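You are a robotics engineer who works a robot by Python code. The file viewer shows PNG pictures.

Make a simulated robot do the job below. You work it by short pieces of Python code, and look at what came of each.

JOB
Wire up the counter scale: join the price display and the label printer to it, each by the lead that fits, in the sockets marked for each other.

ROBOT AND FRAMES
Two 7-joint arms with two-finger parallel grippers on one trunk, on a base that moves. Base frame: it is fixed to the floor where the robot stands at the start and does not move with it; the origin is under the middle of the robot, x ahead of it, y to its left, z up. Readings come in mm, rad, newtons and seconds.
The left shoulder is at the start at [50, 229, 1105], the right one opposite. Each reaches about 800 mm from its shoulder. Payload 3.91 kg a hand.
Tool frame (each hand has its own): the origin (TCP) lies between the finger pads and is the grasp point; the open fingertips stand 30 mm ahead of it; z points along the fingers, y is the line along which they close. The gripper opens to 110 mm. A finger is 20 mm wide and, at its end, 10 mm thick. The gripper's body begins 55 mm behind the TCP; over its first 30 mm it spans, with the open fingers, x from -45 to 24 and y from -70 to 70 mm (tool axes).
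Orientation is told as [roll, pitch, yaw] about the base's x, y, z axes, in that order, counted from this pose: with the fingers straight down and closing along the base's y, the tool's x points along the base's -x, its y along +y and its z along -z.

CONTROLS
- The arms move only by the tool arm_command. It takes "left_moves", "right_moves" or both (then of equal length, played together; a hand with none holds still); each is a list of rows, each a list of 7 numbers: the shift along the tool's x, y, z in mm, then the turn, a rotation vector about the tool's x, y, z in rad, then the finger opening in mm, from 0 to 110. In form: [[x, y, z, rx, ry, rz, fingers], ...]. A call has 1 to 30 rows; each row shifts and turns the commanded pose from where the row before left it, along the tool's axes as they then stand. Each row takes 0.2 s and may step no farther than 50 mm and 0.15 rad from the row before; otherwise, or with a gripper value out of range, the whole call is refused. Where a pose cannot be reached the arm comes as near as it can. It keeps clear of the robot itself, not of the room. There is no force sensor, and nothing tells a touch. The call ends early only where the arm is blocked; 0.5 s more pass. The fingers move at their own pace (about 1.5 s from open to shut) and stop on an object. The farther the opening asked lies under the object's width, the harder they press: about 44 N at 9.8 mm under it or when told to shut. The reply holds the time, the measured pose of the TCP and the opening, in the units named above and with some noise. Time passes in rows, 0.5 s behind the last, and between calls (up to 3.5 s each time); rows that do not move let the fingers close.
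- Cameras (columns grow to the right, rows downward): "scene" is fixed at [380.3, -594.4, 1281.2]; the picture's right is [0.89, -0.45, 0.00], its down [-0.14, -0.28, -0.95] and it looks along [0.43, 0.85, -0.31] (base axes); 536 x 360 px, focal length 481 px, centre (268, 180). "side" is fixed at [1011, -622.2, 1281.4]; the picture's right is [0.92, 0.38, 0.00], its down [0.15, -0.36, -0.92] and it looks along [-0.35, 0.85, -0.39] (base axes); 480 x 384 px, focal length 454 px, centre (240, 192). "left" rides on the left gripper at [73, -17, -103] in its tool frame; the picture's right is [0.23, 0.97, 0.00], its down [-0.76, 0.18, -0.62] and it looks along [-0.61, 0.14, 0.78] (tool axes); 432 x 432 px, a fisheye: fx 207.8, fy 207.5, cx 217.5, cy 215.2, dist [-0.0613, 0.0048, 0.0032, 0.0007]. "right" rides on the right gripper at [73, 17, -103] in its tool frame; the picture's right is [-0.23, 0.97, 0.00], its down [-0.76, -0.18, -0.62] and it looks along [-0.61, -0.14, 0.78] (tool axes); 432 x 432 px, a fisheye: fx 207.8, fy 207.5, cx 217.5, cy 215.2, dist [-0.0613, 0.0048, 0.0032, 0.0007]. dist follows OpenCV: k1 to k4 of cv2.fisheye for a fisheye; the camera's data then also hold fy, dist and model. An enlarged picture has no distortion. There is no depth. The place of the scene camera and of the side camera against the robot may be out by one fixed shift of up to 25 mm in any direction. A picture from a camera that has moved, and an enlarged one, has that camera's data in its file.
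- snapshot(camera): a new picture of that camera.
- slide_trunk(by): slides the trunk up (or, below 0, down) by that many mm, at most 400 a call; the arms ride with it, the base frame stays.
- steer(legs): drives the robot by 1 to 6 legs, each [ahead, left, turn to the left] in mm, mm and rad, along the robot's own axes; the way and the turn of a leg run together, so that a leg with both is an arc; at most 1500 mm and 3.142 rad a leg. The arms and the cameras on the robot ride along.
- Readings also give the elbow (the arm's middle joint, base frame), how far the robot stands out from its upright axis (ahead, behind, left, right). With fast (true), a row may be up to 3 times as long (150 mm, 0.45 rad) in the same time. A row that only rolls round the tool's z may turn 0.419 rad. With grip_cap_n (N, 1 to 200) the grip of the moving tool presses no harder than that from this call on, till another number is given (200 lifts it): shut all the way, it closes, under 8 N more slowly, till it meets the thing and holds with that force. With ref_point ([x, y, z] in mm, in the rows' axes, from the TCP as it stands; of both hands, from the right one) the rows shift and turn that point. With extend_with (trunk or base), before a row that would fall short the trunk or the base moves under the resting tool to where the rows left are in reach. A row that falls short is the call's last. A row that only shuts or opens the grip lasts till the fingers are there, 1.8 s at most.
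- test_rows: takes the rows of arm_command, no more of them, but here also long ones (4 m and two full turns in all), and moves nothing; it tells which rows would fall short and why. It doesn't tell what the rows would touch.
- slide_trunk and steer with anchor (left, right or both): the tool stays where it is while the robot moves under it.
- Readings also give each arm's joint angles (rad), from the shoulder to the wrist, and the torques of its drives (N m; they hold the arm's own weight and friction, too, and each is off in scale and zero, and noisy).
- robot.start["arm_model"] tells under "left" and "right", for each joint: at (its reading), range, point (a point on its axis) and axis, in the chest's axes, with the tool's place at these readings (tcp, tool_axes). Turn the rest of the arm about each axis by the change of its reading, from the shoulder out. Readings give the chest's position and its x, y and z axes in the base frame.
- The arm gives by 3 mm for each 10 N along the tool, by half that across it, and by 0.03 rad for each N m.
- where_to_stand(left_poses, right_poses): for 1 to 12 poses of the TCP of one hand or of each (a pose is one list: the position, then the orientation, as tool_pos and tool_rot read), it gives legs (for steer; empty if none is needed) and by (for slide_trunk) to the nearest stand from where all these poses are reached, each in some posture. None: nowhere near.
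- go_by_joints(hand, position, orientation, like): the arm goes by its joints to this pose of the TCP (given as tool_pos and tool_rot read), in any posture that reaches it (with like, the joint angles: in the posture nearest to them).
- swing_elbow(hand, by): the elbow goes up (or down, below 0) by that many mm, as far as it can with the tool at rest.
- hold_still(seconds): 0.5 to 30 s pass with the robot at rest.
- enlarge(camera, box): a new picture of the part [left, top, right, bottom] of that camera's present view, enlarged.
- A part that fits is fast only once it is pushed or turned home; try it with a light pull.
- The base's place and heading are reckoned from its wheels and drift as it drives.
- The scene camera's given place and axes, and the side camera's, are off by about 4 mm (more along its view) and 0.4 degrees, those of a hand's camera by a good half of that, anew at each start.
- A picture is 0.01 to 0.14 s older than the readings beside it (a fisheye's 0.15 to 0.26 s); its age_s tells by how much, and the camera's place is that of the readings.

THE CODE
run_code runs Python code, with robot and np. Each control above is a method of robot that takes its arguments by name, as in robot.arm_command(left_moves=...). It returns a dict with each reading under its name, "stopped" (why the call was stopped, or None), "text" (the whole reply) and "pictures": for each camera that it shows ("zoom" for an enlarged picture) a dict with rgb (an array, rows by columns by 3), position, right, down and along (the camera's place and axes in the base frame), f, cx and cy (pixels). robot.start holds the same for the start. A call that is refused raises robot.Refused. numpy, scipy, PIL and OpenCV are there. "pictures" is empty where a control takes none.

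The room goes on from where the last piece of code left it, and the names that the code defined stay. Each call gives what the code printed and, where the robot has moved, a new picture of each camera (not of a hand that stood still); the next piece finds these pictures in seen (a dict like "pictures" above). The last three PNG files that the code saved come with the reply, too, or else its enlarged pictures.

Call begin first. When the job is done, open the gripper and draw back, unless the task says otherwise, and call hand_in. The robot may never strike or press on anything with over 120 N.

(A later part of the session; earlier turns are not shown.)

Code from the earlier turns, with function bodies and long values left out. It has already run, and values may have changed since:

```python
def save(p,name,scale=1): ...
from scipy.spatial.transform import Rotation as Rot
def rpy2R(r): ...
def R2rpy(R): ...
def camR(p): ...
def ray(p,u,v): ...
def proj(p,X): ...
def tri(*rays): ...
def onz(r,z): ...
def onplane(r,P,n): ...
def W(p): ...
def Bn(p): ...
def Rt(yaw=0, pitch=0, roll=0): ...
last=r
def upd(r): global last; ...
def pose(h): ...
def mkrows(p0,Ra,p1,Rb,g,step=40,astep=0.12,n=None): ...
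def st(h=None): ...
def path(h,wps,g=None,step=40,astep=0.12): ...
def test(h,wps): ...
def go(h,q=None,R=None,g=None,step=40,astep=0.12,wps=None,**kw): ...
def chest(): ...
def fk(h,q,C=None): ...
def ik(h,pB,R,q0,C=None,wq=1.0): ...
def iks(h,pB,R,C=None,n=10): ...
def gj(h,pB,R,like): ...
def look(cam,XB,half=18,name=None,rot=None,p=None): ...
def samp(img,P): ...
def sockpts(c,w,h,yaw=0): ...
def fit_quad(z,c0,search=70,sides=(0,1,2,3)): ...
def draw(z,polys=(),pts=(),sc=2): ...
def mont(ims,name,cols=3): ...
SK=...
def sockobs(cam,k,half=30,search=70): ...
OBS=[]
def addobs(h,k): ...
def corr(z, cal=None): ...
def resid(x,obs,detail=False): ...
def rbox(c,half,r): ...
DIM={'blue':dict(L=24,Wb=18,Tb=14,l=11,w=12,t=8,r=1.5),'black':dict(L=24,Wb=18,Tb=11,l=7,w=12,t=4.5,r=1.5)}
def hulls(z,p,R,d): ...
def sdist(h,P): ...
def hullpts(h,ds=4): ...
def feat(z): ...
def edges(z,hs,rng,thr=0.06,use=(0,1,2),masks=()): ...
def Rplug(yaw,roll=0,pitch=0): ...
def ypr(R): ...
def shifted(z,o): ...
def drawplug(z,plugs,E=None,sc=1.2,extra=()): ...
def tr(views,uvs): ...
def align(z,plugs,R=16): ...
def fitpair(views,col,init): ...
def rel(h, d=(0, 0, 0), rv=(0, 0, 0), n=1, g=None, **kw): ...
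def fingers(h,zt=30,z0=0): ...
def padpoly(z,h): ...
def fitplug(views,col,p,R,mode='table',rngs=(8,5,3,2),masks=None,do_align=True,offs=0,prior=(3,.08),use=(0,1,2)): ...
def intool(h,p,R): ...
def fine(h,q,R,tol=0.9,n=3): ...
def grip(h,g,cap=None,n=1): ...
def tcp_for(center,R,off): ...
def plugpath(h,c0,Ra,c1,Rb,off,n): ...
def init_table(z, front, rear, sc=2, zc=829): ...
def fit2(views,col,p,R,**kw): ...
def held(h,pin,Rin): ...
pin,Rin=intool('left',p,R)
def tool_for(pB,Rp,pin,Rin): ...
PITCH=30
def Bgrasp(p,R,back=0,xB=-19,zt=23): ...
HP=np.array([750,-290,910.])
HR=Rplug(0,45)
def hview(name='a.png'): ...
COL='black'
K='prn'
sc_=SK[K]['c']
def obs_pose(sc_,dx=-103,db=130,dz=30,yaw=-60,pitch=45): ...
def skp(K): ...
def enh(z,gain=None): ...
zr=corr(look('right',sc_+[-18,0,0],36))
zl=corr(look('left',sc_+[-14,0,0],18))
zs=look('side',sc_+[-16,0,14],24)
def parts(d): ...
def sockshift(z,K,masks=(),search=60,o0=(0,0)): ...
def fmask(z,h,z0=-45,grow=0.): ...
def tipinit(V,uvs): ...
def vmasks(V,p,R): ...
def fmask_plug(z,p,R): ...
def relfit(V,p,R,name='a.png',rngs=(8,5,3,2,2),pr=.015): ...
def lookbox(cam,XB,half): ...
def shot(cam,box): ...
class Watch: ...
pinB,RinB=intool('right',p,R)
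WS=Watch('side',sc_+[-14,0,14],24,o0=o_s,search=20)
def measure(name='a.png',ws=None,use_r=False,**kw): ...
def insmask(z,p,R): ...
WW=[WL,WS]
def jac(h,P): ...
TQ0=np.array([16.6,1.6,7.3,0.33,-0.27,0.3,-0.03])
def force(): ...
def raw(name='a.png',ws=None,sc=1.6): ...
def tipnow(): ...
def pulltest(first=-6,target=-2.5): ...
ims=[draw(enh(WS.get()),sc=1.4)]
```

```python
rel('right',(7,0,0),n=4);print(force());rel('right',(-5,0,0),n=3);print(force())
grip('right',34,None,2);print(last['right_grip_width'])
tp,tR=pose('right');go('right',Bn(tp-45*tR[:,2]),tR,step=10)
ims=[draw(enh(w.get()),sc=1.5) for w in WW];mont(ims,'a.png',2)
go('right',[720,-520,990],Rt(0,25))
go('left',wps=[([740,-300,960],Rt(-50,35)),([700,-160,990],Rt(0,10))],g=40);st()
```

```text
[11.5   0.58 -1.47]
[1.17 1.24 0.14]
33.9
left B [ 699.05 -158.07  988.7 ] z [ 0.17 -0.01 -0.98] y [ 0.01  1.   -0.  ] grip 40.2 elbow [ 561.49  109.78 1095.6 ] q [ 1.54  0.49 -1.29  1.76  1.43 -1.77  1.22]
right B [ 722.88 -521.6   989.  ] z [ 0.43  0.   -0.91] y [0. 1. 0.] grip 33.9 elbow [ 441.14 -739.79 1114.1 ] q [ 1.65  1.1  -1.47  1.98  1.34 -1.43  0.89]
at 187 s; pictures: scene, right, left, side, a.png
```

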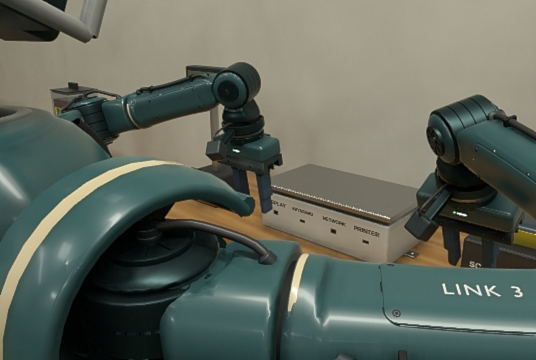

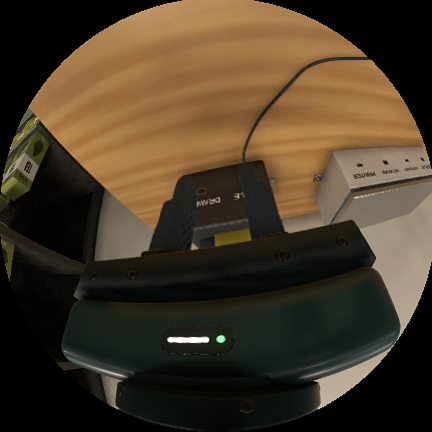

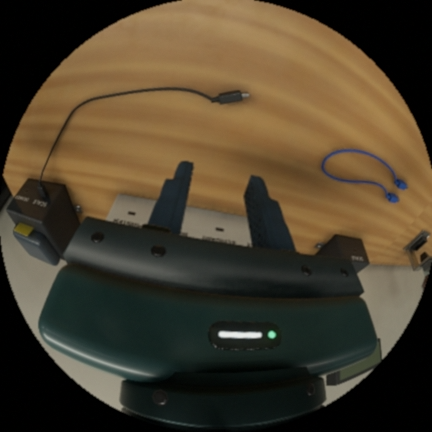

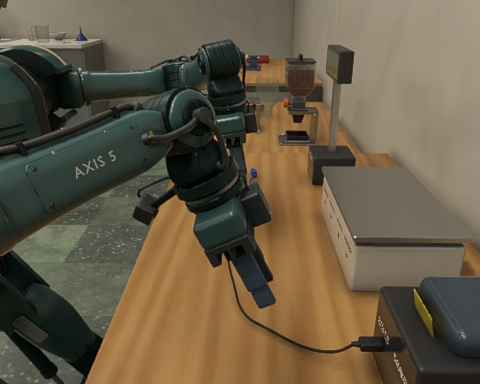

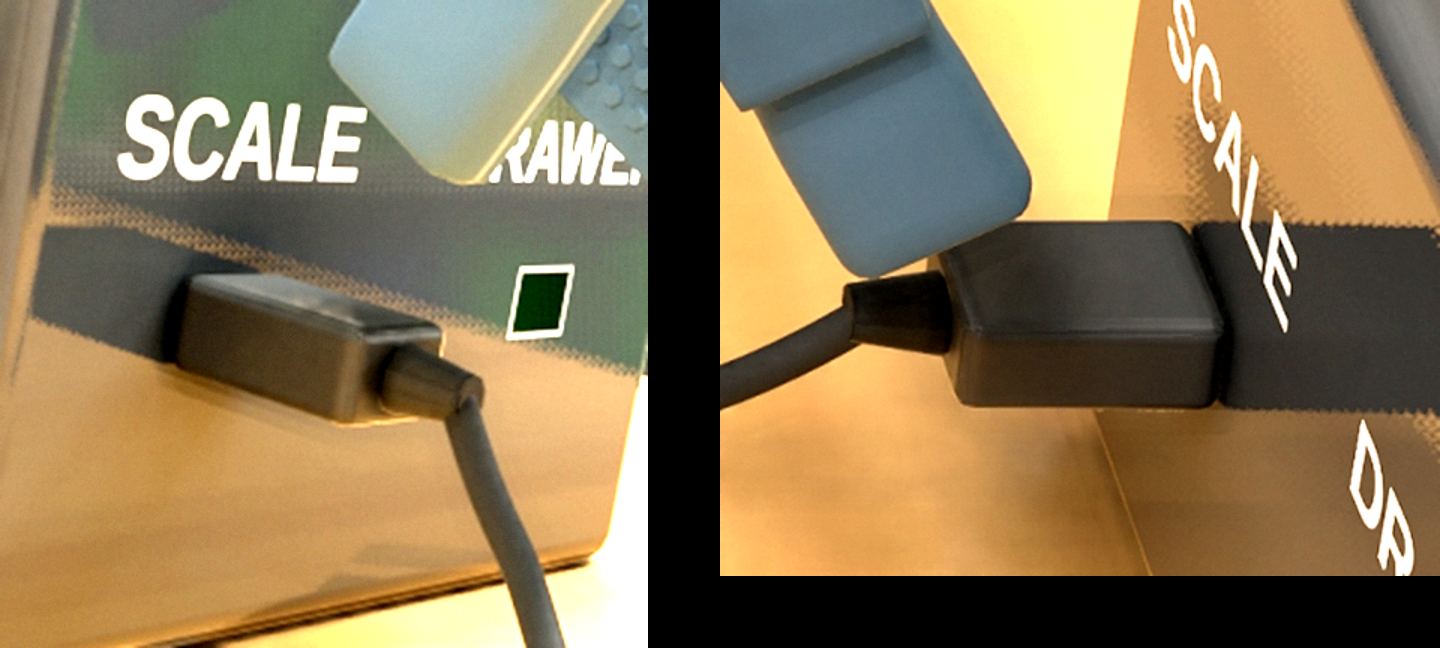

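```python
pl=corr(dict(seen['left'],tool=pose('left'),cam='left'))
a=Bn(onz(ray(pl,248,95),829));b=Bn(onz(ray(pl,212,100),829));print(a,b)
yaw=np.degrees(np.arctan2(*(a-b)[1::-1]));print(yaw)
dirv=(a-b)/np.linalg.norm(a-b);sh=a-9*dirv
z0=corr(look('left',sh-10*dirv,30))
ga=sh+3*dirv;ga[2]=890
t=test('left',[(ga,Rt(yaw,0)),(ga-[0,0,36],Rt(yaw,0))])
draw(z0,sc=1.6).save('a.png')
```

```text
[ 665.99 -137.04  829.  ] [ 683.95 -177.38  829.  ]
114.00752333666922
every row is in reach
at 187 s; pictures: scene, side, a.png
```

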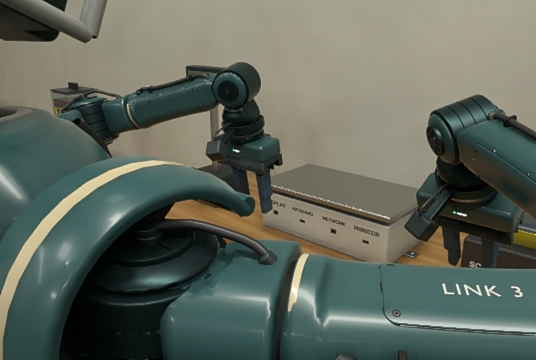

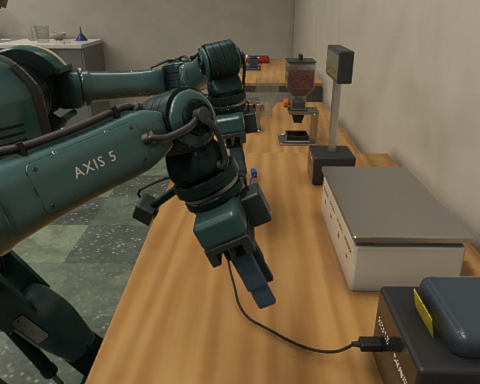

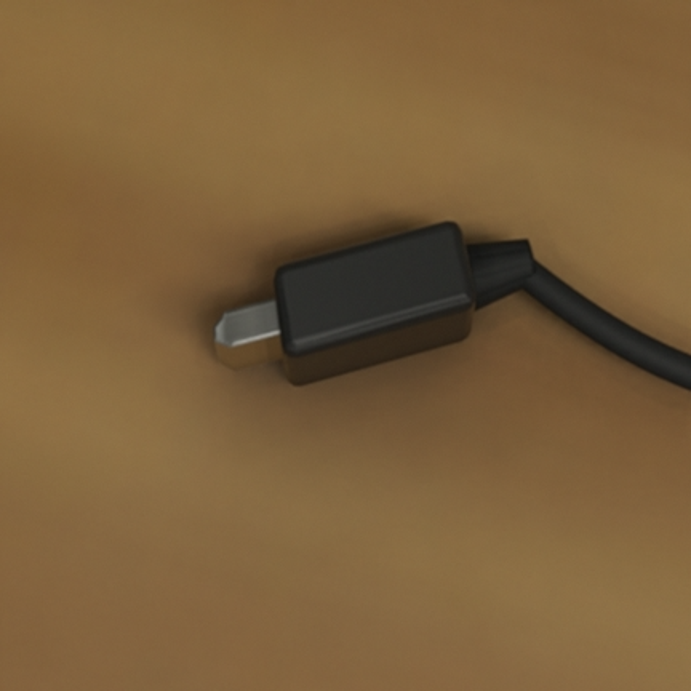

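```python
def lineup(p,R,g=30):
    ims=[]
    for zz in(890,868):
        yaw=ypr(R)[0];ga=Bn(p+3*R[:,0]);ga[2]=zz
        r=go('left',ga,Rt(yaw,0),g=g,step=25 if zz>880 else 10);assert not r.get('stopped')
        if zz<880: fine('left',ga,Rt(yaw,0))
        upd(robot.hold_still(seconds=.5))
        z=corr(look('left',Bn(p-10*R[:,0]),45));p,R,off,E=fit2([z],COL,p,R,do_align=30);print(Bn(p),ypr(R),intool('left',p,R)[0])
        ims.append(drawplug(z,[(p,R,DIM[COL])],E[0],1.6,padpoly(z,'left')))
    mont(ims,'a.png');st('left');return p,R
p,R=init_table(z0,(283,307),(463,262),sc=1.6);p,R,off,E=fit2([z0],COL,p,R);print(Bn(p),ypr(R))
p,R=lineup(p,R)
```

```text
[ 668.17 -144.12  828.66] [116.86  -0.57  89.07]
[ 669.54 -146.13  828.72] [116.84  -0.09  90.48] [ 6.26  1.27 63.45]
[ 670.13 -146.08  827.74] [116.76   0.09  90.75] [ 3.05 -1.16 40.77]
left B [ 667.62 -143.76  868.5 ] z [ 0. -0. -1.] y [-0.89 -0.45 -0.  ] grip 29.8 elbow [ 534.44   23.45 1267.2 ] q [ 2.21  0.17 -2.56  1.8   2.26 -0.74  3.02]
at 196 s; pictures: scene, left, side, a.png
```

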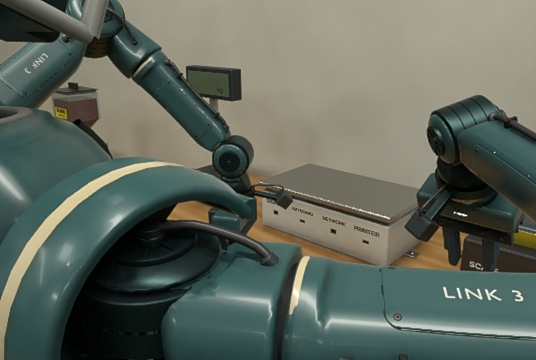

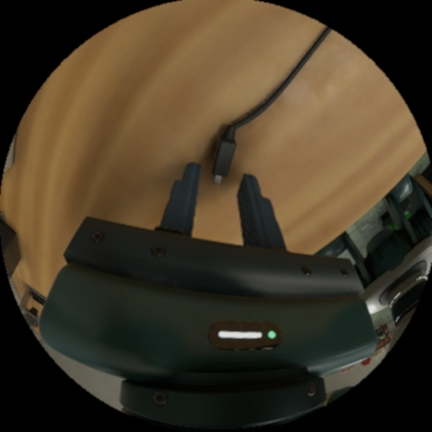

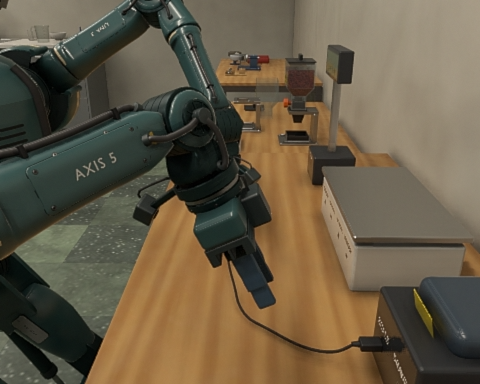

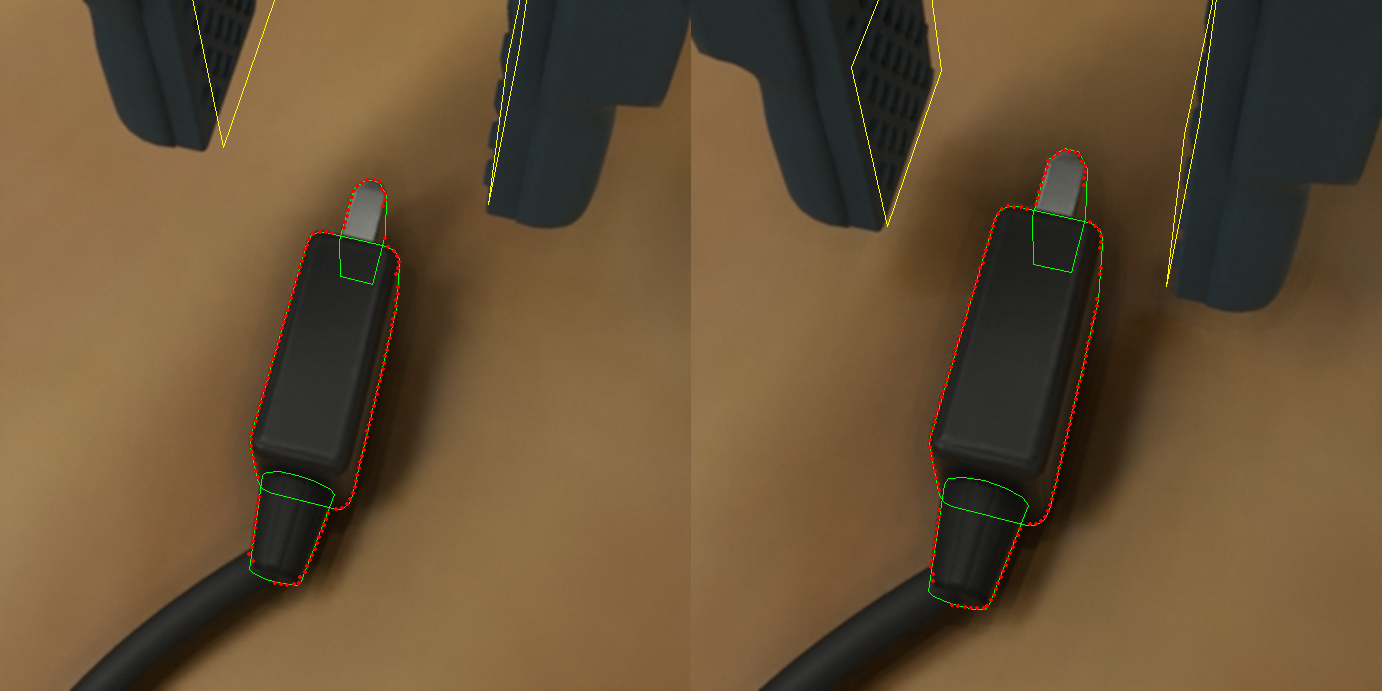

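```python
def pick(p,R):
    global pin,Rin
    pi_,_=intool('left',p,R);tp,tR=pose('left')
    r=rel('left',Bn(tR@(pi_-np.array([2.8,0,26.6]))),n=3);assert not r.get('stopped');st('left');print(intool('left',p,R)[0])
    z=corr(look('left',Bn(p-10*R[:,0]),42));p,R,off,E=fit2([z],COL,p,R,do_align=15);pi_=intool('left',p,R)[0];print('in tool',pi_)
    i1=drawplug(z,[(p,R,DIM[COL])],E[0],1.6,padpoly(z,'left'))
    if abs(pi_[0]-2.8)>1.6 or abs(pi_[2]-26.6)>2.2:
        rel('left',Bn(tR@(pi_-np.array([2.8,0,26.6]))),n=2);print('again',intool('left',p,R)[0])
    grip('left',0,35,3);print(last['left_grip_width'])
    pin,Rin=intool('left',p,R);rel('left',(0,0,30),n=4)
    pin[1]=0;p,R=held('left',pin,Rin)
    z=corr(look('left',Bn(p-12*R[:,0]),42))
    p,R,off,E=fit2([z],COL,p,R,mode='free',masks=[fmask(z,'left')],prior=(2,.03),do_align=12)
    pin,Rin=intool('left',p,R);print(pin,ypr(R))
    mont([i1,drawplug(z,[(p,R,DIM[COL])],E[0],1.6,padpoly(z,'left'))],'a.png')
pick(p,R)
```

```text
left B [ 669.71 -142.02  854.6 ] z [-0.   -0.01 -1.  ] y [-0.9  -0.44  0.01] grip 29.8 elbow [ 542.98   23.26 1258.7 ] q [ 2.17  0.17 -2.57  1.78  2.25 -0.73  3.  ]
[ 3.64  1.19 26.9 ]
in tool [ 3.57  2.29 26.52]
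10.8
[ 2.55  0.98 26.12] [116.32  -0.77  90.07]
at 199 s; pictures: scene, left, side, a.png
```

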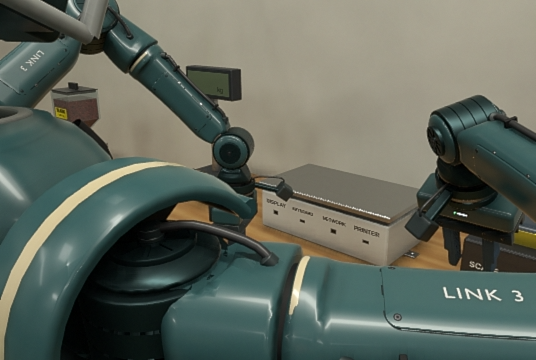

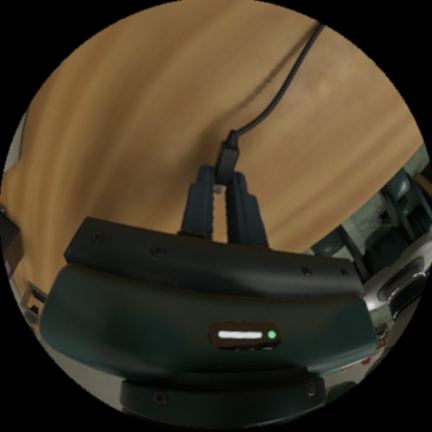

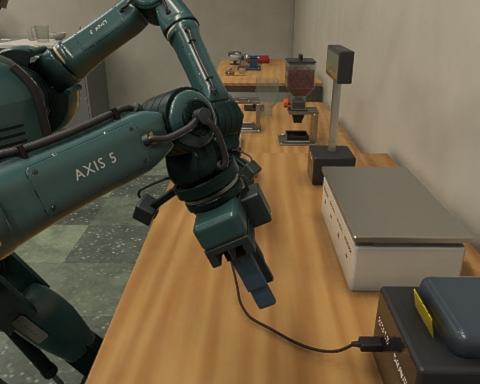

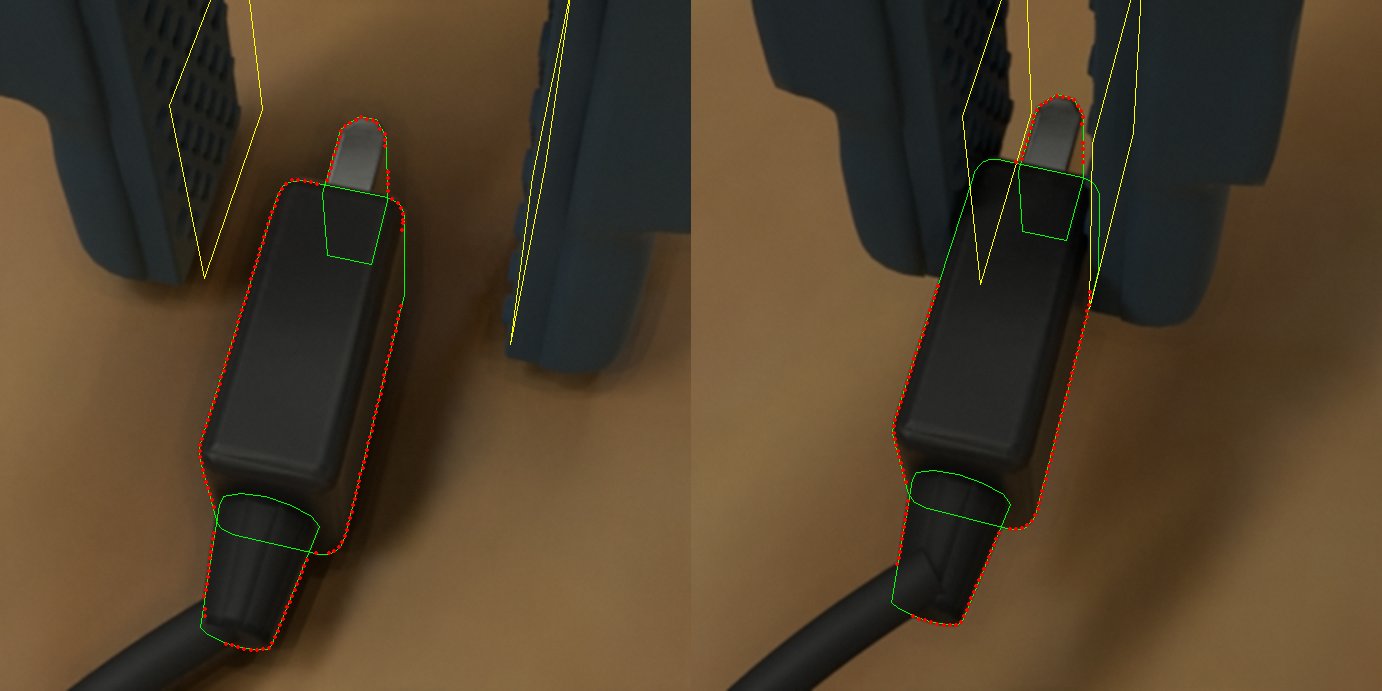

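```python
pin[1]=0
wp=[tool_for([700,-220,880],Rplug(90,90),pin,Rin),tool_for([735,-265,895],Rplug(45,90),pin,Rin),tool_for([750,-280,905],Rplug(0,80),pin,Rin),tool_for(HP,HR,pin,Rin)]
t=test('left',wp)
if 'every row' in t['text']:
    go('left',wps=wp,step=10,astep=.07);st()
```

```text
every row is in reach
left B [ 752.97 -270.6   928.3 ] z [-0.01 -0.71 -0.7 ] y [-0.01  0.7  -0.71] grip 10.8 elbow [ 566.25   95.06 1108.5 ] q [ 1.59  0.43 -1.74  1.4   2.22 -0.83  0.68]
right B [ 720.98 -522.03  987.9 ] z [ 0.43  0.   -0.9 ] y [0. 1. 0.] grip 33.9 elbow [ 440.75 -739.42 1115.8 ] q [ 1.62  1.1  -1.45  1.98  1.32 -1.44  0.89]
at 209 s; pictures: scene, left, side
```

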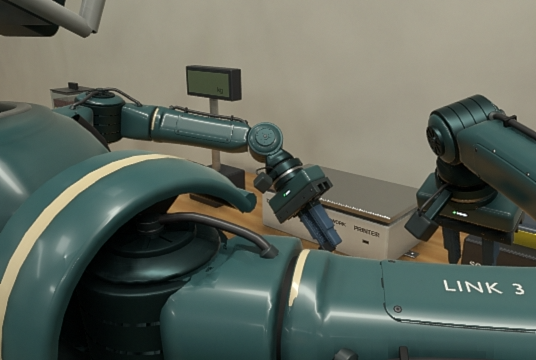

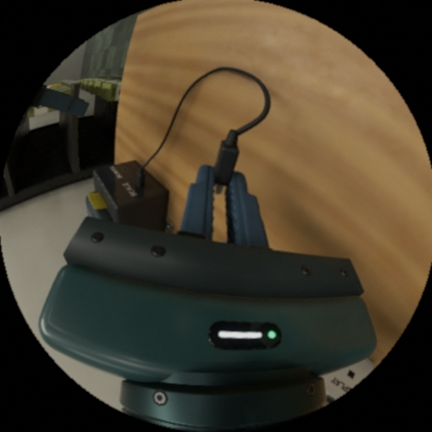

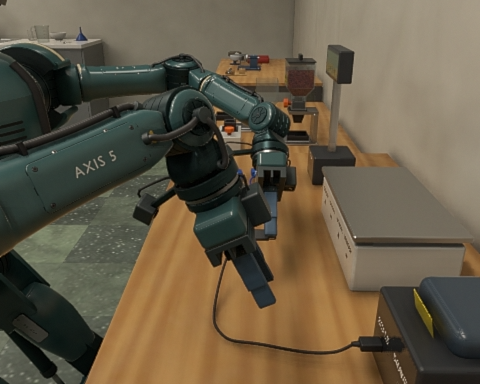

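```python
def hmeasure():
    # plug as the right camera sees it; the depth along its ray is taken from the left arm
    p,R=held('left',pin,Rin)
    zr=corr(look('right',Bn(p-14*R[:,0]),42));zl=corr(look('left',Bn(p-14*R[:,0]),50))
    p2,R2,off,E=fit2([zr],COL,p,R,mode='free',masks=[fmask(zr,'left',grow=2)+fmask(zr,'right')],prior=(3,.01),do_align=34)
    c2=p2-24*R2[:,0];d=c2-zr['position'];d/=np.linalg.norm(d);dp=c2-(p-24*R[:,0]);dd=dp@d;dp=dp-d*dd*.7
    print('seen minus told (plug frame)',R.T@dp,'depth diff',round(dd,2),ypr(R),ypr(R2))
    ims=[drawplug(zr,[(p2,R2,DIM[COL])],E[0],1.5,padpoly(zr,'right')),drawplug(zl,[(p,R,DIM[COL])],None,1.5,padpoly(zl,'right'))]
    tp,tR=pose('right');print('grip point in plug frame',R.T@(tp+23*tR[:,2]-p-dp))
    return p+dp,R,ims
def happroach():
    p,R=held('left',pin,Rin);qb,Rb=Bgrasp(p,R,45)
    r=go('right',wps=[(qb+[0,-40,30],Rb),(qb,Rb)],g=32,step=20,astep=.1);assert not r.get('stopped');upd(robot.hold_still(seconds=.5))
    p,R,i1=hmeasure()
    q,Rb=Bgrasp(p+R@[0,.7,0],R,14);r=go('right',q,Rb,step=10);upd(robot.hold_still(seconds=.5))
    p,R,i2=hmeasure();mont(i1+i2,'a.png',2);return p,R
p,R=happroach()
```

```text
seen minus told (plug frame) [ 0.19  0.91 -0.17] depth diff 0.59 [ 0.24 -0.24 44.81] [ 0.45  0.04 44.83]
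grip point in plug frame [-45.47  -0.87  39.1 ]
seen minus told (plug frame) [ 0.37  1.24 -0.86] depth diff 2.11 [ 0.24 -0.24 44.81] [ 0.19 -0.14 44.58]
grip point in plug frame [-24.99   0.12  11.64]
at 213 s; pictures: scene, right, side, a.png
```

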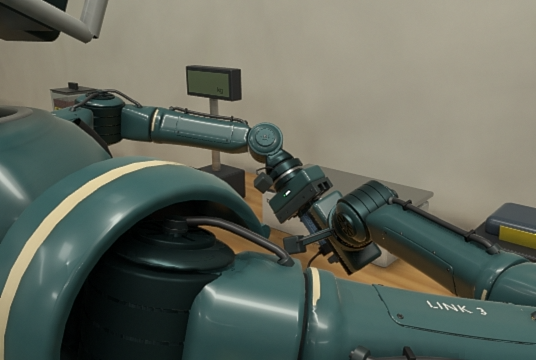

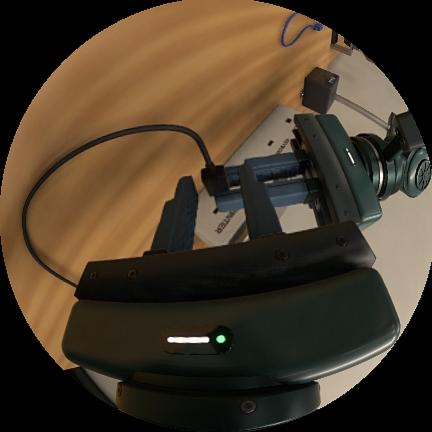

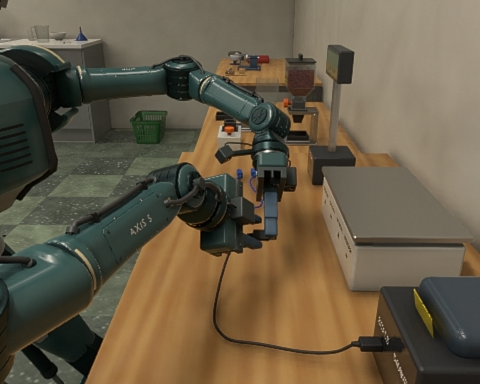

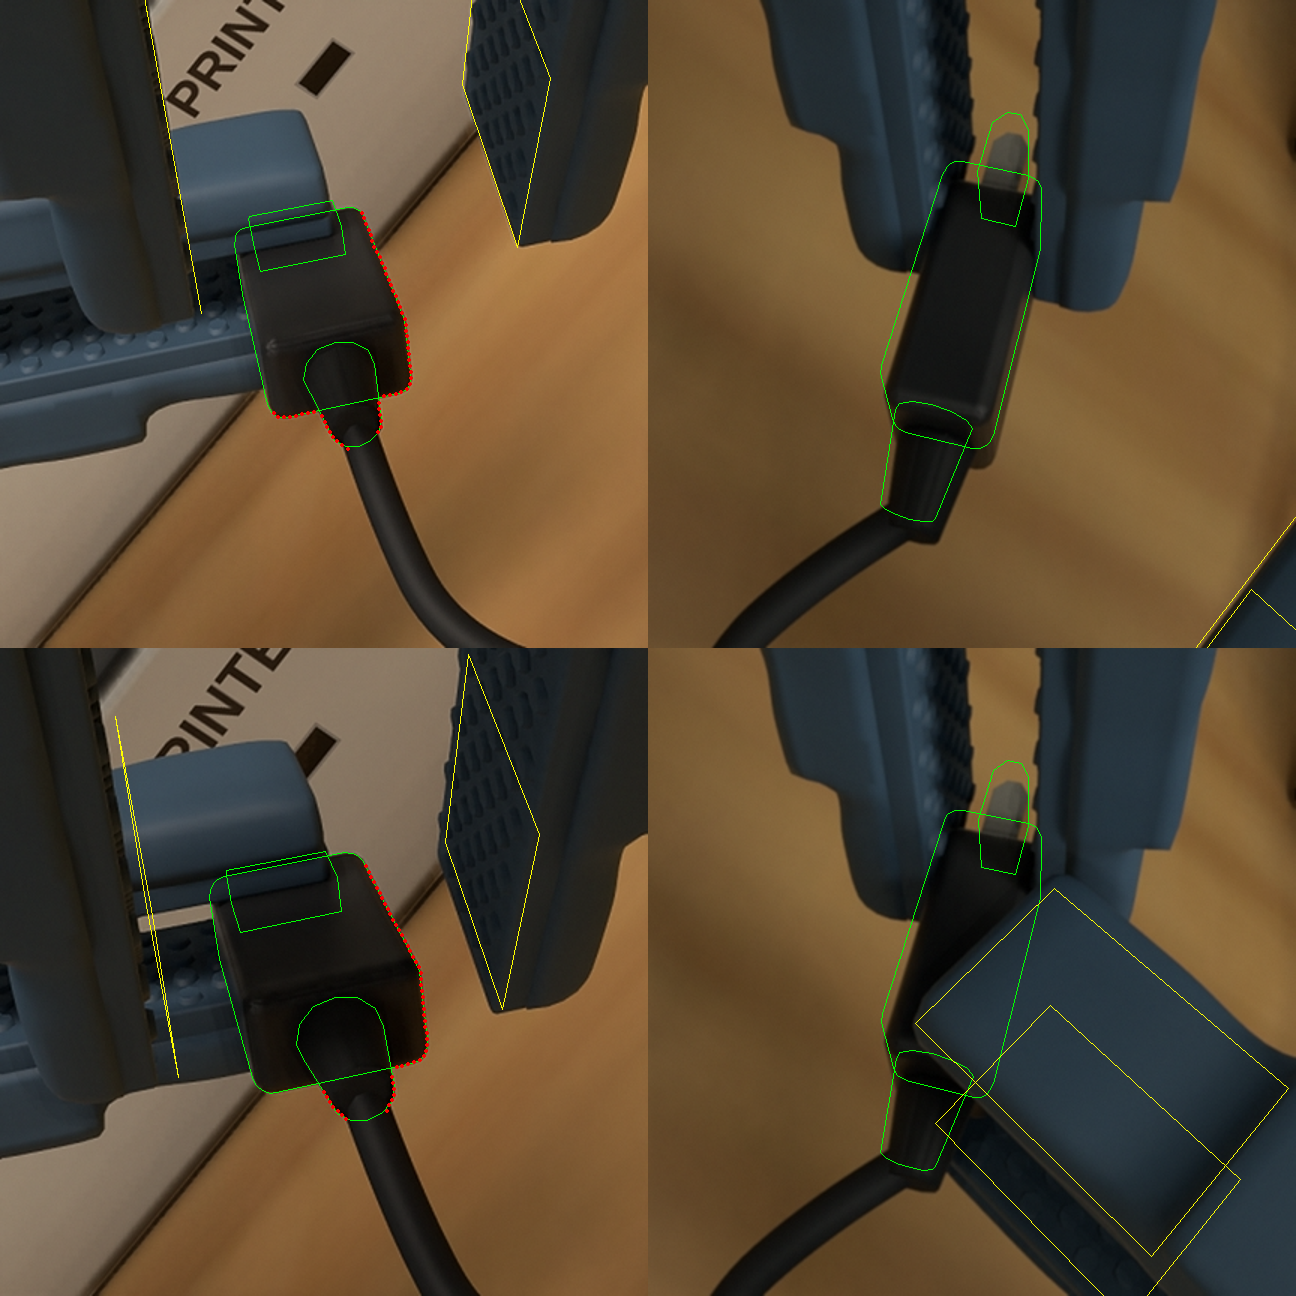

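```python
def hfinal(p,R):
    tp,tR=pose('right');e=R.T@(tp+23*tR[:,2]-p)
    r=rel('right',Bn(R@(np.array([-19.3,0.3,-1.0])-e)),n=4);assert not r.get('stopped');upd(robot.hold_still(seconds=.5))
    p,R,i2=hmeasure();zs=look('side',Bn(p)+[-14,0,15],32);mont(i2+[draw(zs,sc=1.3)],'a.png',2);return p,R
p,R=hfinal(p,R)
```

```text
seen minus told (plug frame) [-0.86  0.27 -2.14] depth diff 1.01 [ 0.24 -0.24 44.81] [ 0.25 -0.12 44.71]
grip point in plug frame [-17.98   0.29   1.97]
at 215 s; pictures: scene, right, side, a.png
```

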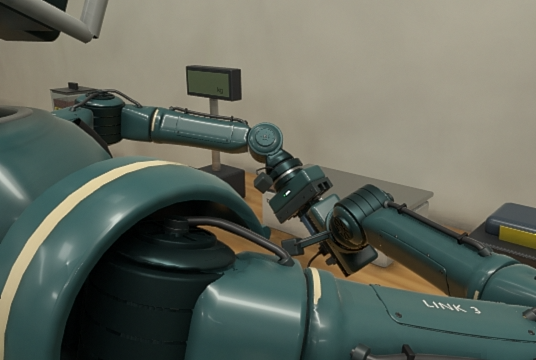

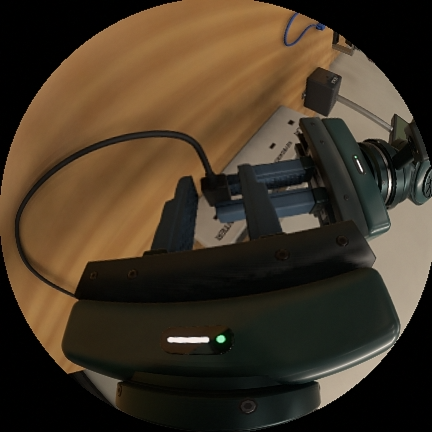

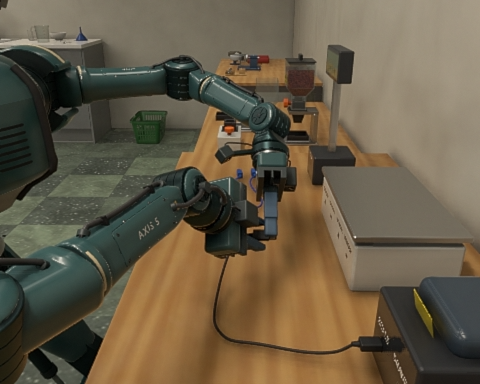

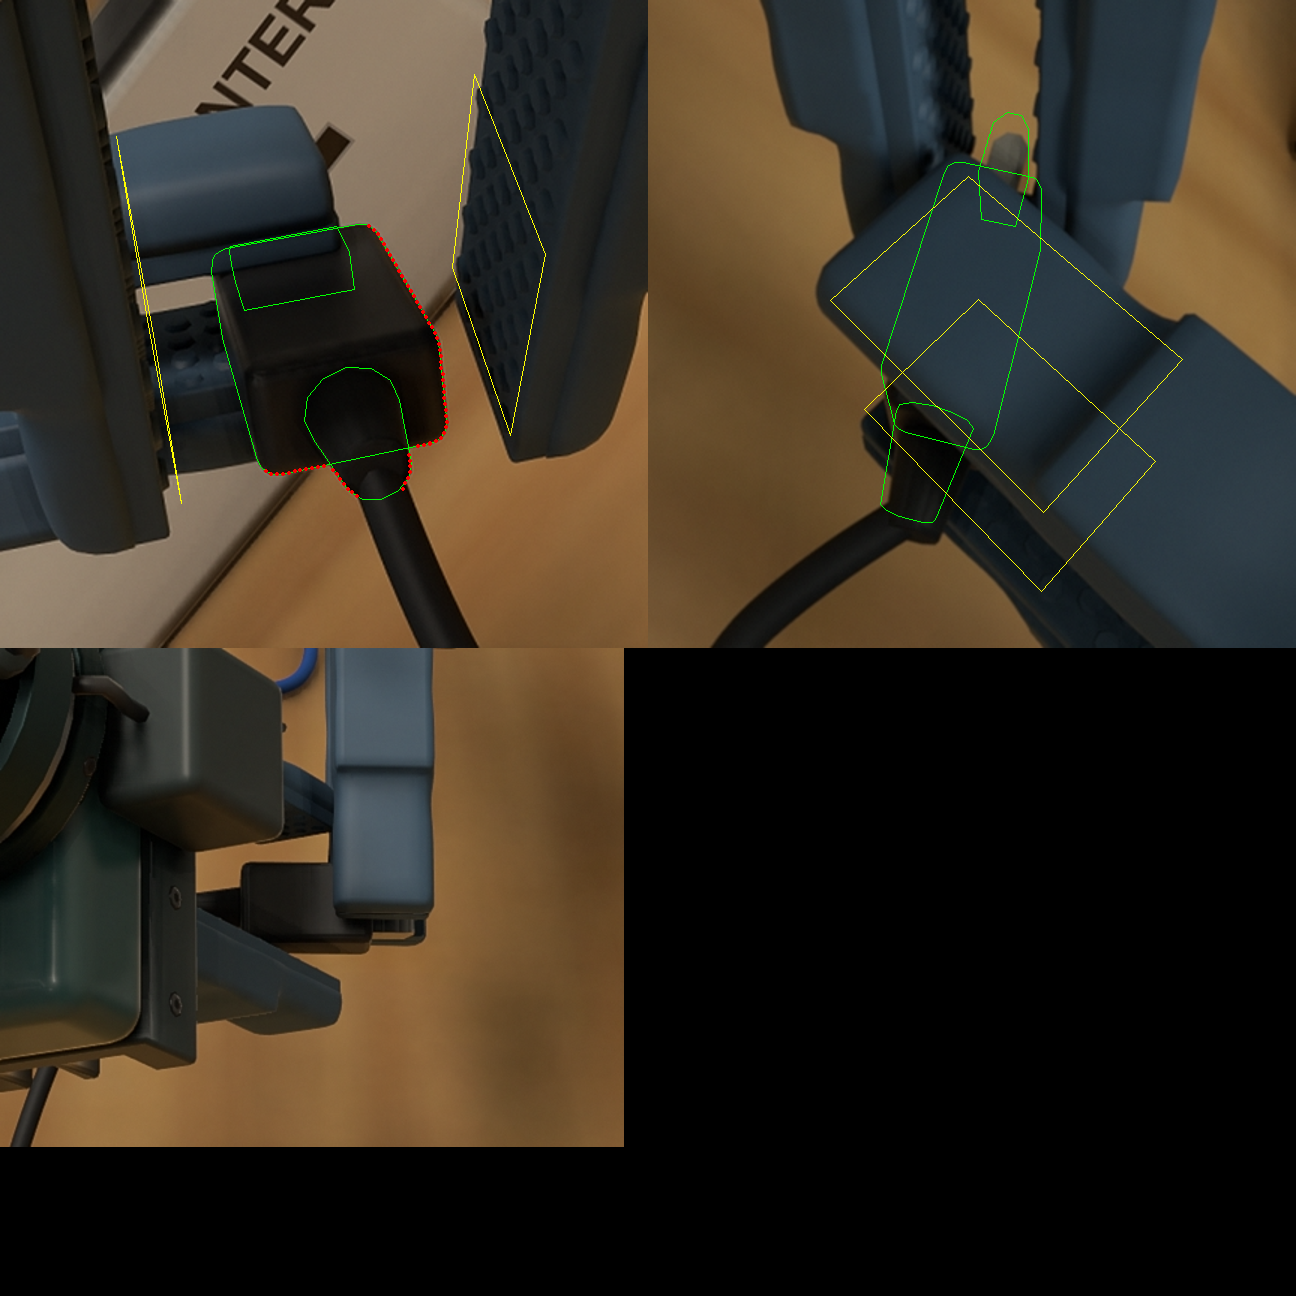

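```python
for o in OBS[:18]:
    z=o['z'];tp,tR=z['tool'];print(o['cam'],tR.T@(z['position']-tp),tR.T@z['along']*100)
for h in('left','right'):
    z=robot.snapshot(camera=h)['pictures'][h];tp,tR=pose(h);print('now',h,tR.T@(z['position']-tp),tR.T@z['along']*100,z['age_s'])
grip('right',0,200,4);print(last['right_grip_width'],last['left_grip_width'])
for h in('left','right'):
    z=robot.snapshot(camera=h)['pictures'][h];tp,tR=pose(h);print('now',h,tR.T@(z['position']-tp),tR.T@z['along']*100,z['age_s'])
p,R,i2=hmeasure();mont(i2,'a.png')
```

```text
left [  72.72  -18.07 -105.29] [-60.9   14.27  78.03]
right [  72.54   17.32 -102.65] [-60.75 -14.39  78.12]
left [  72.22  -16.22 -101.66] [-60.83  14.36  78.05]
left [  71.76  -19.45 -104.61] [-60.76  14.21  78.14]
left [  75.12  -17.52 -102.8 ] [-60.89  14.27  78.03]
left [  73.02  -16.22 -101.89] [-60.72  14.13  78.18]
left [  73.65  -17.43 -102.93] [-60.47  13.96  78.41]
left [  72.11  -17.59 -103.13] [-60.77  14.12  78.16]
left [  72.76  -16.37 -102.98] [-60.91  14.1   78.05]
right [  73.93   18.48 -103.33] [-60.72 -13.86  78.23]
right [  72.85   16.07 -102.53] [-60.53 -14.32  78.3 ]
right [  73.2    17.4  -103.87] [-60.64 -14.38  78.21]
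right [  72.46   16.86 -102.34] [-60.62 -14.33  78.24]
right [  74.73   18.9  -103.43] [-60.88 -14.17  78.05]
right [  73.77   16.8  -102.35] [-60.77 -14.02  78.17]
right [  72.33   17.87 -102.46] [-60.8  -14.13  78.12]
right [  72.81   18.47 -101.86] [-60.78 -14.24  78.13]
right [  72.81   18.47 -101.86] [-60.78 -14.24  78.13]
now left [  75.27  -17.93 -102.34] [-60.67  14.19  78.22] 0.166
now right [  75.23   18.03 -101.31] [-60.58 -14.03  78.32] 0.194
16.7 10.8
now left [  71.98  -16.79 -102.56] [-60.58  14.17  78.28] 0.161
now right [  74.26   18.64 -102.45] [-60.52 -14.04  78.35] 0.222
seen minus told (plug frame) [ 0.37  1.32 -1.6 ] depth diff 3.23 [ 0.24 -0.24 44.81] [-0.16 -0.36 44.86]
grip point in plug frame [-17.89  -1.58   0.66]
at 216 s; pictures: scene, right, side, a.png
```

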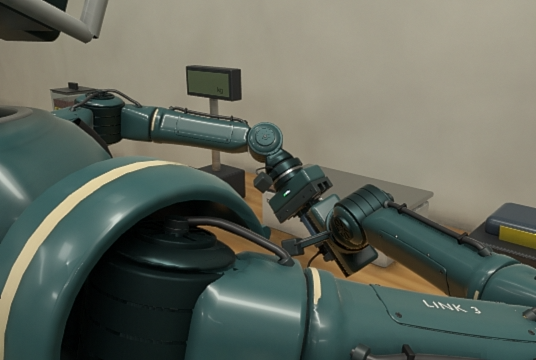

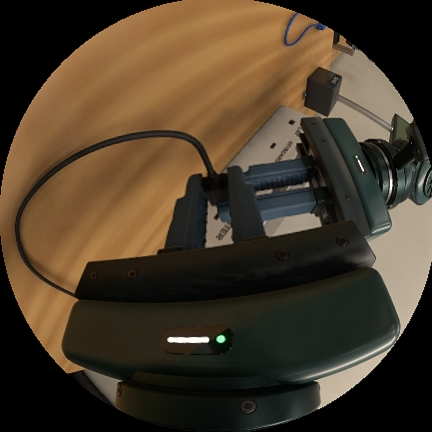

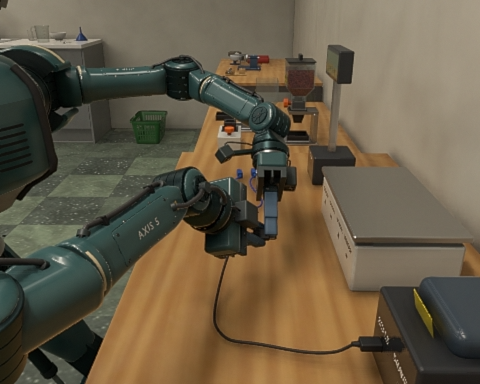

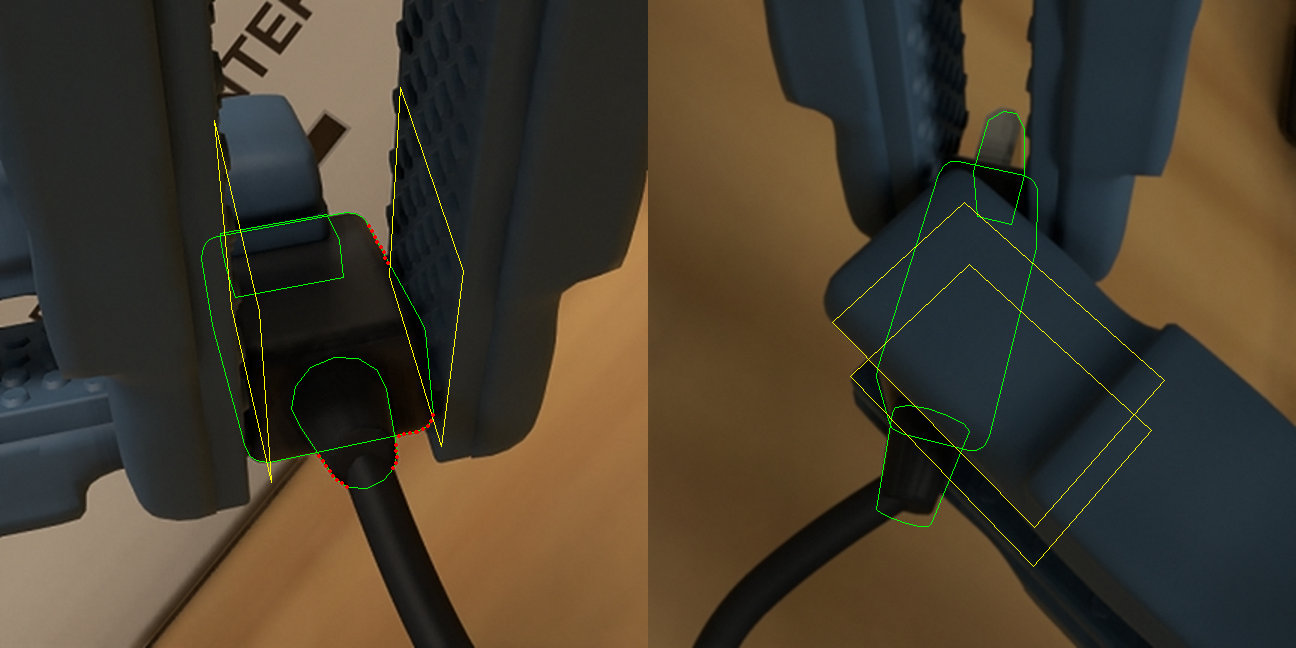

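```python
MOUNT={}
for h in('left','right'):
    zs_=[o['z'] for o in OBS if o['cam']==h]
    MOUNT[h]=(np.mean([z['tool'][1].T@(z['position']-z['tool'][0]) for z in zs_],0),Rot.from_matrix([z['tool'][1].T@camR(z) for z in zs_]).mean().as_matrix())
    print(h,MOUNT[h][0])
    MOUNT[h]=(np.array([73,17 if h=='right' else -17,-103.]),MOUNT[h][1])
_corr=corr
def corr(z,cal=None):
    if 'tool' not in z: return z
    tp,tR=z['tool'];m=MOUNT[z['cam']];z=dict(z);Rc=tR@m[1]
    sg=np.sign(z['right']@Rc[:,0])
    z['position']=tp+tR@m[0];z['right']=sg*Rc[:,0];z['down']=sg*Rc[:,1];z['along']=Rc[:,2]
    return _corr(z,cal)
def release_left(dest):
    global pinB,RinB
    p,R=held('left',pin,Rin);_,RinB=intool('right',p,R)
    pinB=np.array([-16.,0,31.]);RinB=Rt(0,PITCH).T@Rplug(0,0)
    grip('left',26,None,2);print(last['left_grip_width'],last['right_grip_width'])
    p,R=held('right',pinB,RinB);tp,tR=pose('left')
    r=go('left',wps=[(Bn(tp+8*R[:,0]),tR),(Bn(tp+12*R[:,0]-50*tR[:,2]),tR),(Bn(tp+12*R[:,0]-60*tR[:,2])+[-20,110,10],tR)],step=12);assert not r.get('stopped')
    q,Rq=tool_for(dest,Rplug(0,0),pinB,RinB)
    go('right',q,Rt(0,PITCH),step=12,astep=.07);st()
    p,R=held('right',pinB,RinB)
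    zr=corr(look('right',Bn(p-12*R[:,0]),42))
    p,R,off,E=fit2([zr],COL,p,R,mode='free',masks=[fmask(zr,'right')],prior=(2,.01),do_align=20)
    print(intool('right',p,R)[0],ypr(R));pinB=intool('right',p,R)[0]
    drawplug(enh(zr),[(p,R,DIM[COL])],E[0],1.8,padpoly(zr,'right')).save('a.png')
release_left([790,-300,885])
```

```text
left [  72.86  -17.58 -103.23]
right [  73.27   17.14 -102.59]
25.8 16.7
left B [ 746.47 -117.93  982.  ] z [-0.01 -0.71 -0.7 ] y [-0.01  0.7  -0.71] grip 25.8 elbow [ 504.11  195.14 1119.3 ] q [ 1.67  0.81 -1.67  1.51  2.31 -1.09  0.52]
right B [ 760.35 -298.43  904.3 ] z [ 0.5   0.   -0.87] y [-0.  1.  0.] grip 16.7 elbow [ 572.73 -584.48 1090.7 ] q [ 1.55  0.43 -1.64  1.74  1.02 -1.37  1.39]
[-17.66  -0.64  33.43] [-0.03  0.2   0.18]
at 224 s; pictures: scene, right, left, side, a.png
```

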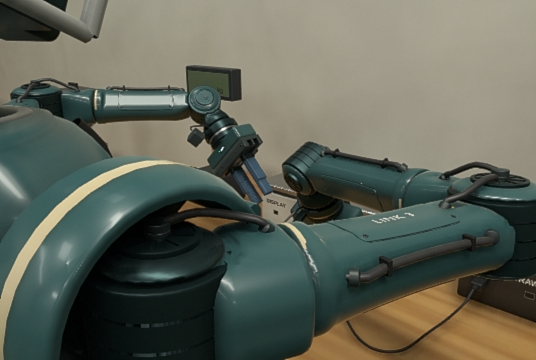

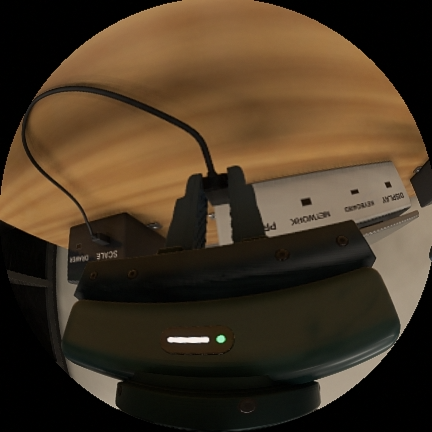

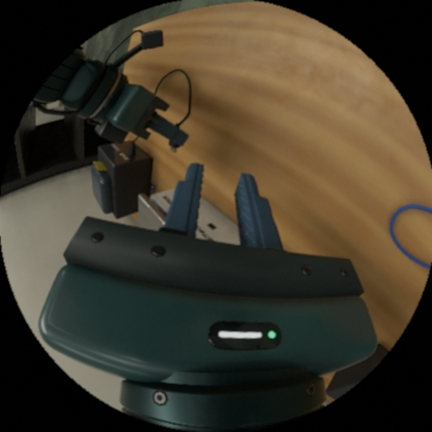

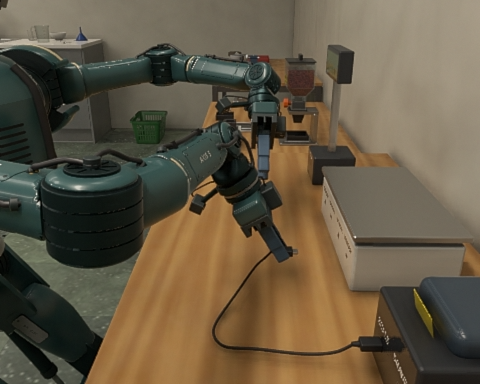

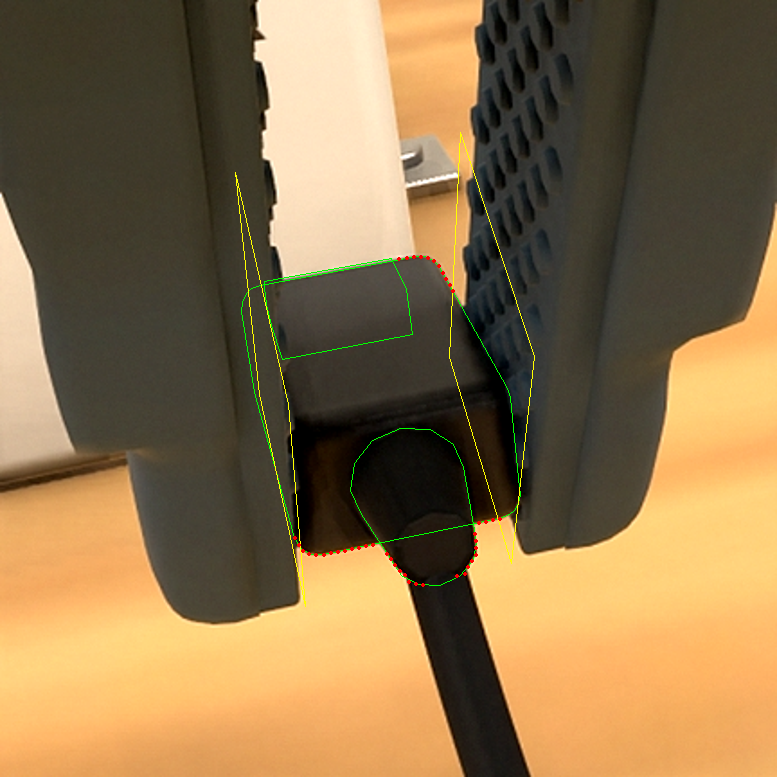

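```python
def preinsert(gap=16,obs=None):
    global sc_,zr,zl,zs
    sc_=SK[K]['c']
    q,Rq=tool_for(sc_+[-gap-DIM[COL]['l'],0,0],Rplug(0,0),pinB,RinB)
    o=obs or obs_pose(sc_)
    r=go('right',wps=[(q+[-25,0,5],Rt(0.2,PITCH)),(q+[-10,0,0],Rt(0.2,PITCH))],step=10);assert not r.get('stopped')
    wp=[(o[0]+[-10,50,40],o[1]),o];t=test('left',wp);assert 'every row' in t['text']
    r=go('left',wps=wp,g=60,step=25,astep=.1);assert not r.get('stopped')
    rel('right',(10,0,0),n=3)
    upd(robot.hold_still(seconds=.5));st()
    p,R=held('right',pinB,RinB)
    zr=corr(look('right',sc_+[-20,0,0],38));zl=corr(look('left',sc_+[-14,0,2],19));zs=look('side',sc_+[-14,0,16],20)
    mont([drawplug(enh(z),[(p,R,DIM[COL])],None,1.4,[(proj(z,skp(K)),'cyan')]) for z in(zr,zl,zs)],'a.png',2)
K='sP';preinsert()
```

```text
every row is in reach
left B [ 782.41 -145.47  893.7 ] z [ 0.35 -0.61 -0.71] y [ 0.86  0.5  -0.  ] grip 59.7 elbow [ 510.5   189.03 1079.7 ] q [ 1.5   0.78 -1.7   1.66  1.7  -0.63 -0.27]
right B [ 828.27 -275.44  885.2 ] z [ 0.5   0.   -0.87] y [-0.  1. -0.] grip 16.7 elbow [ 584.32 -534.83 1080.2 ] q [ 1.52  0.26 -1.66  1.38  1.04 -1.26  1.22]
at 231 s; pictures: scene, right, left, side, a.png
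```

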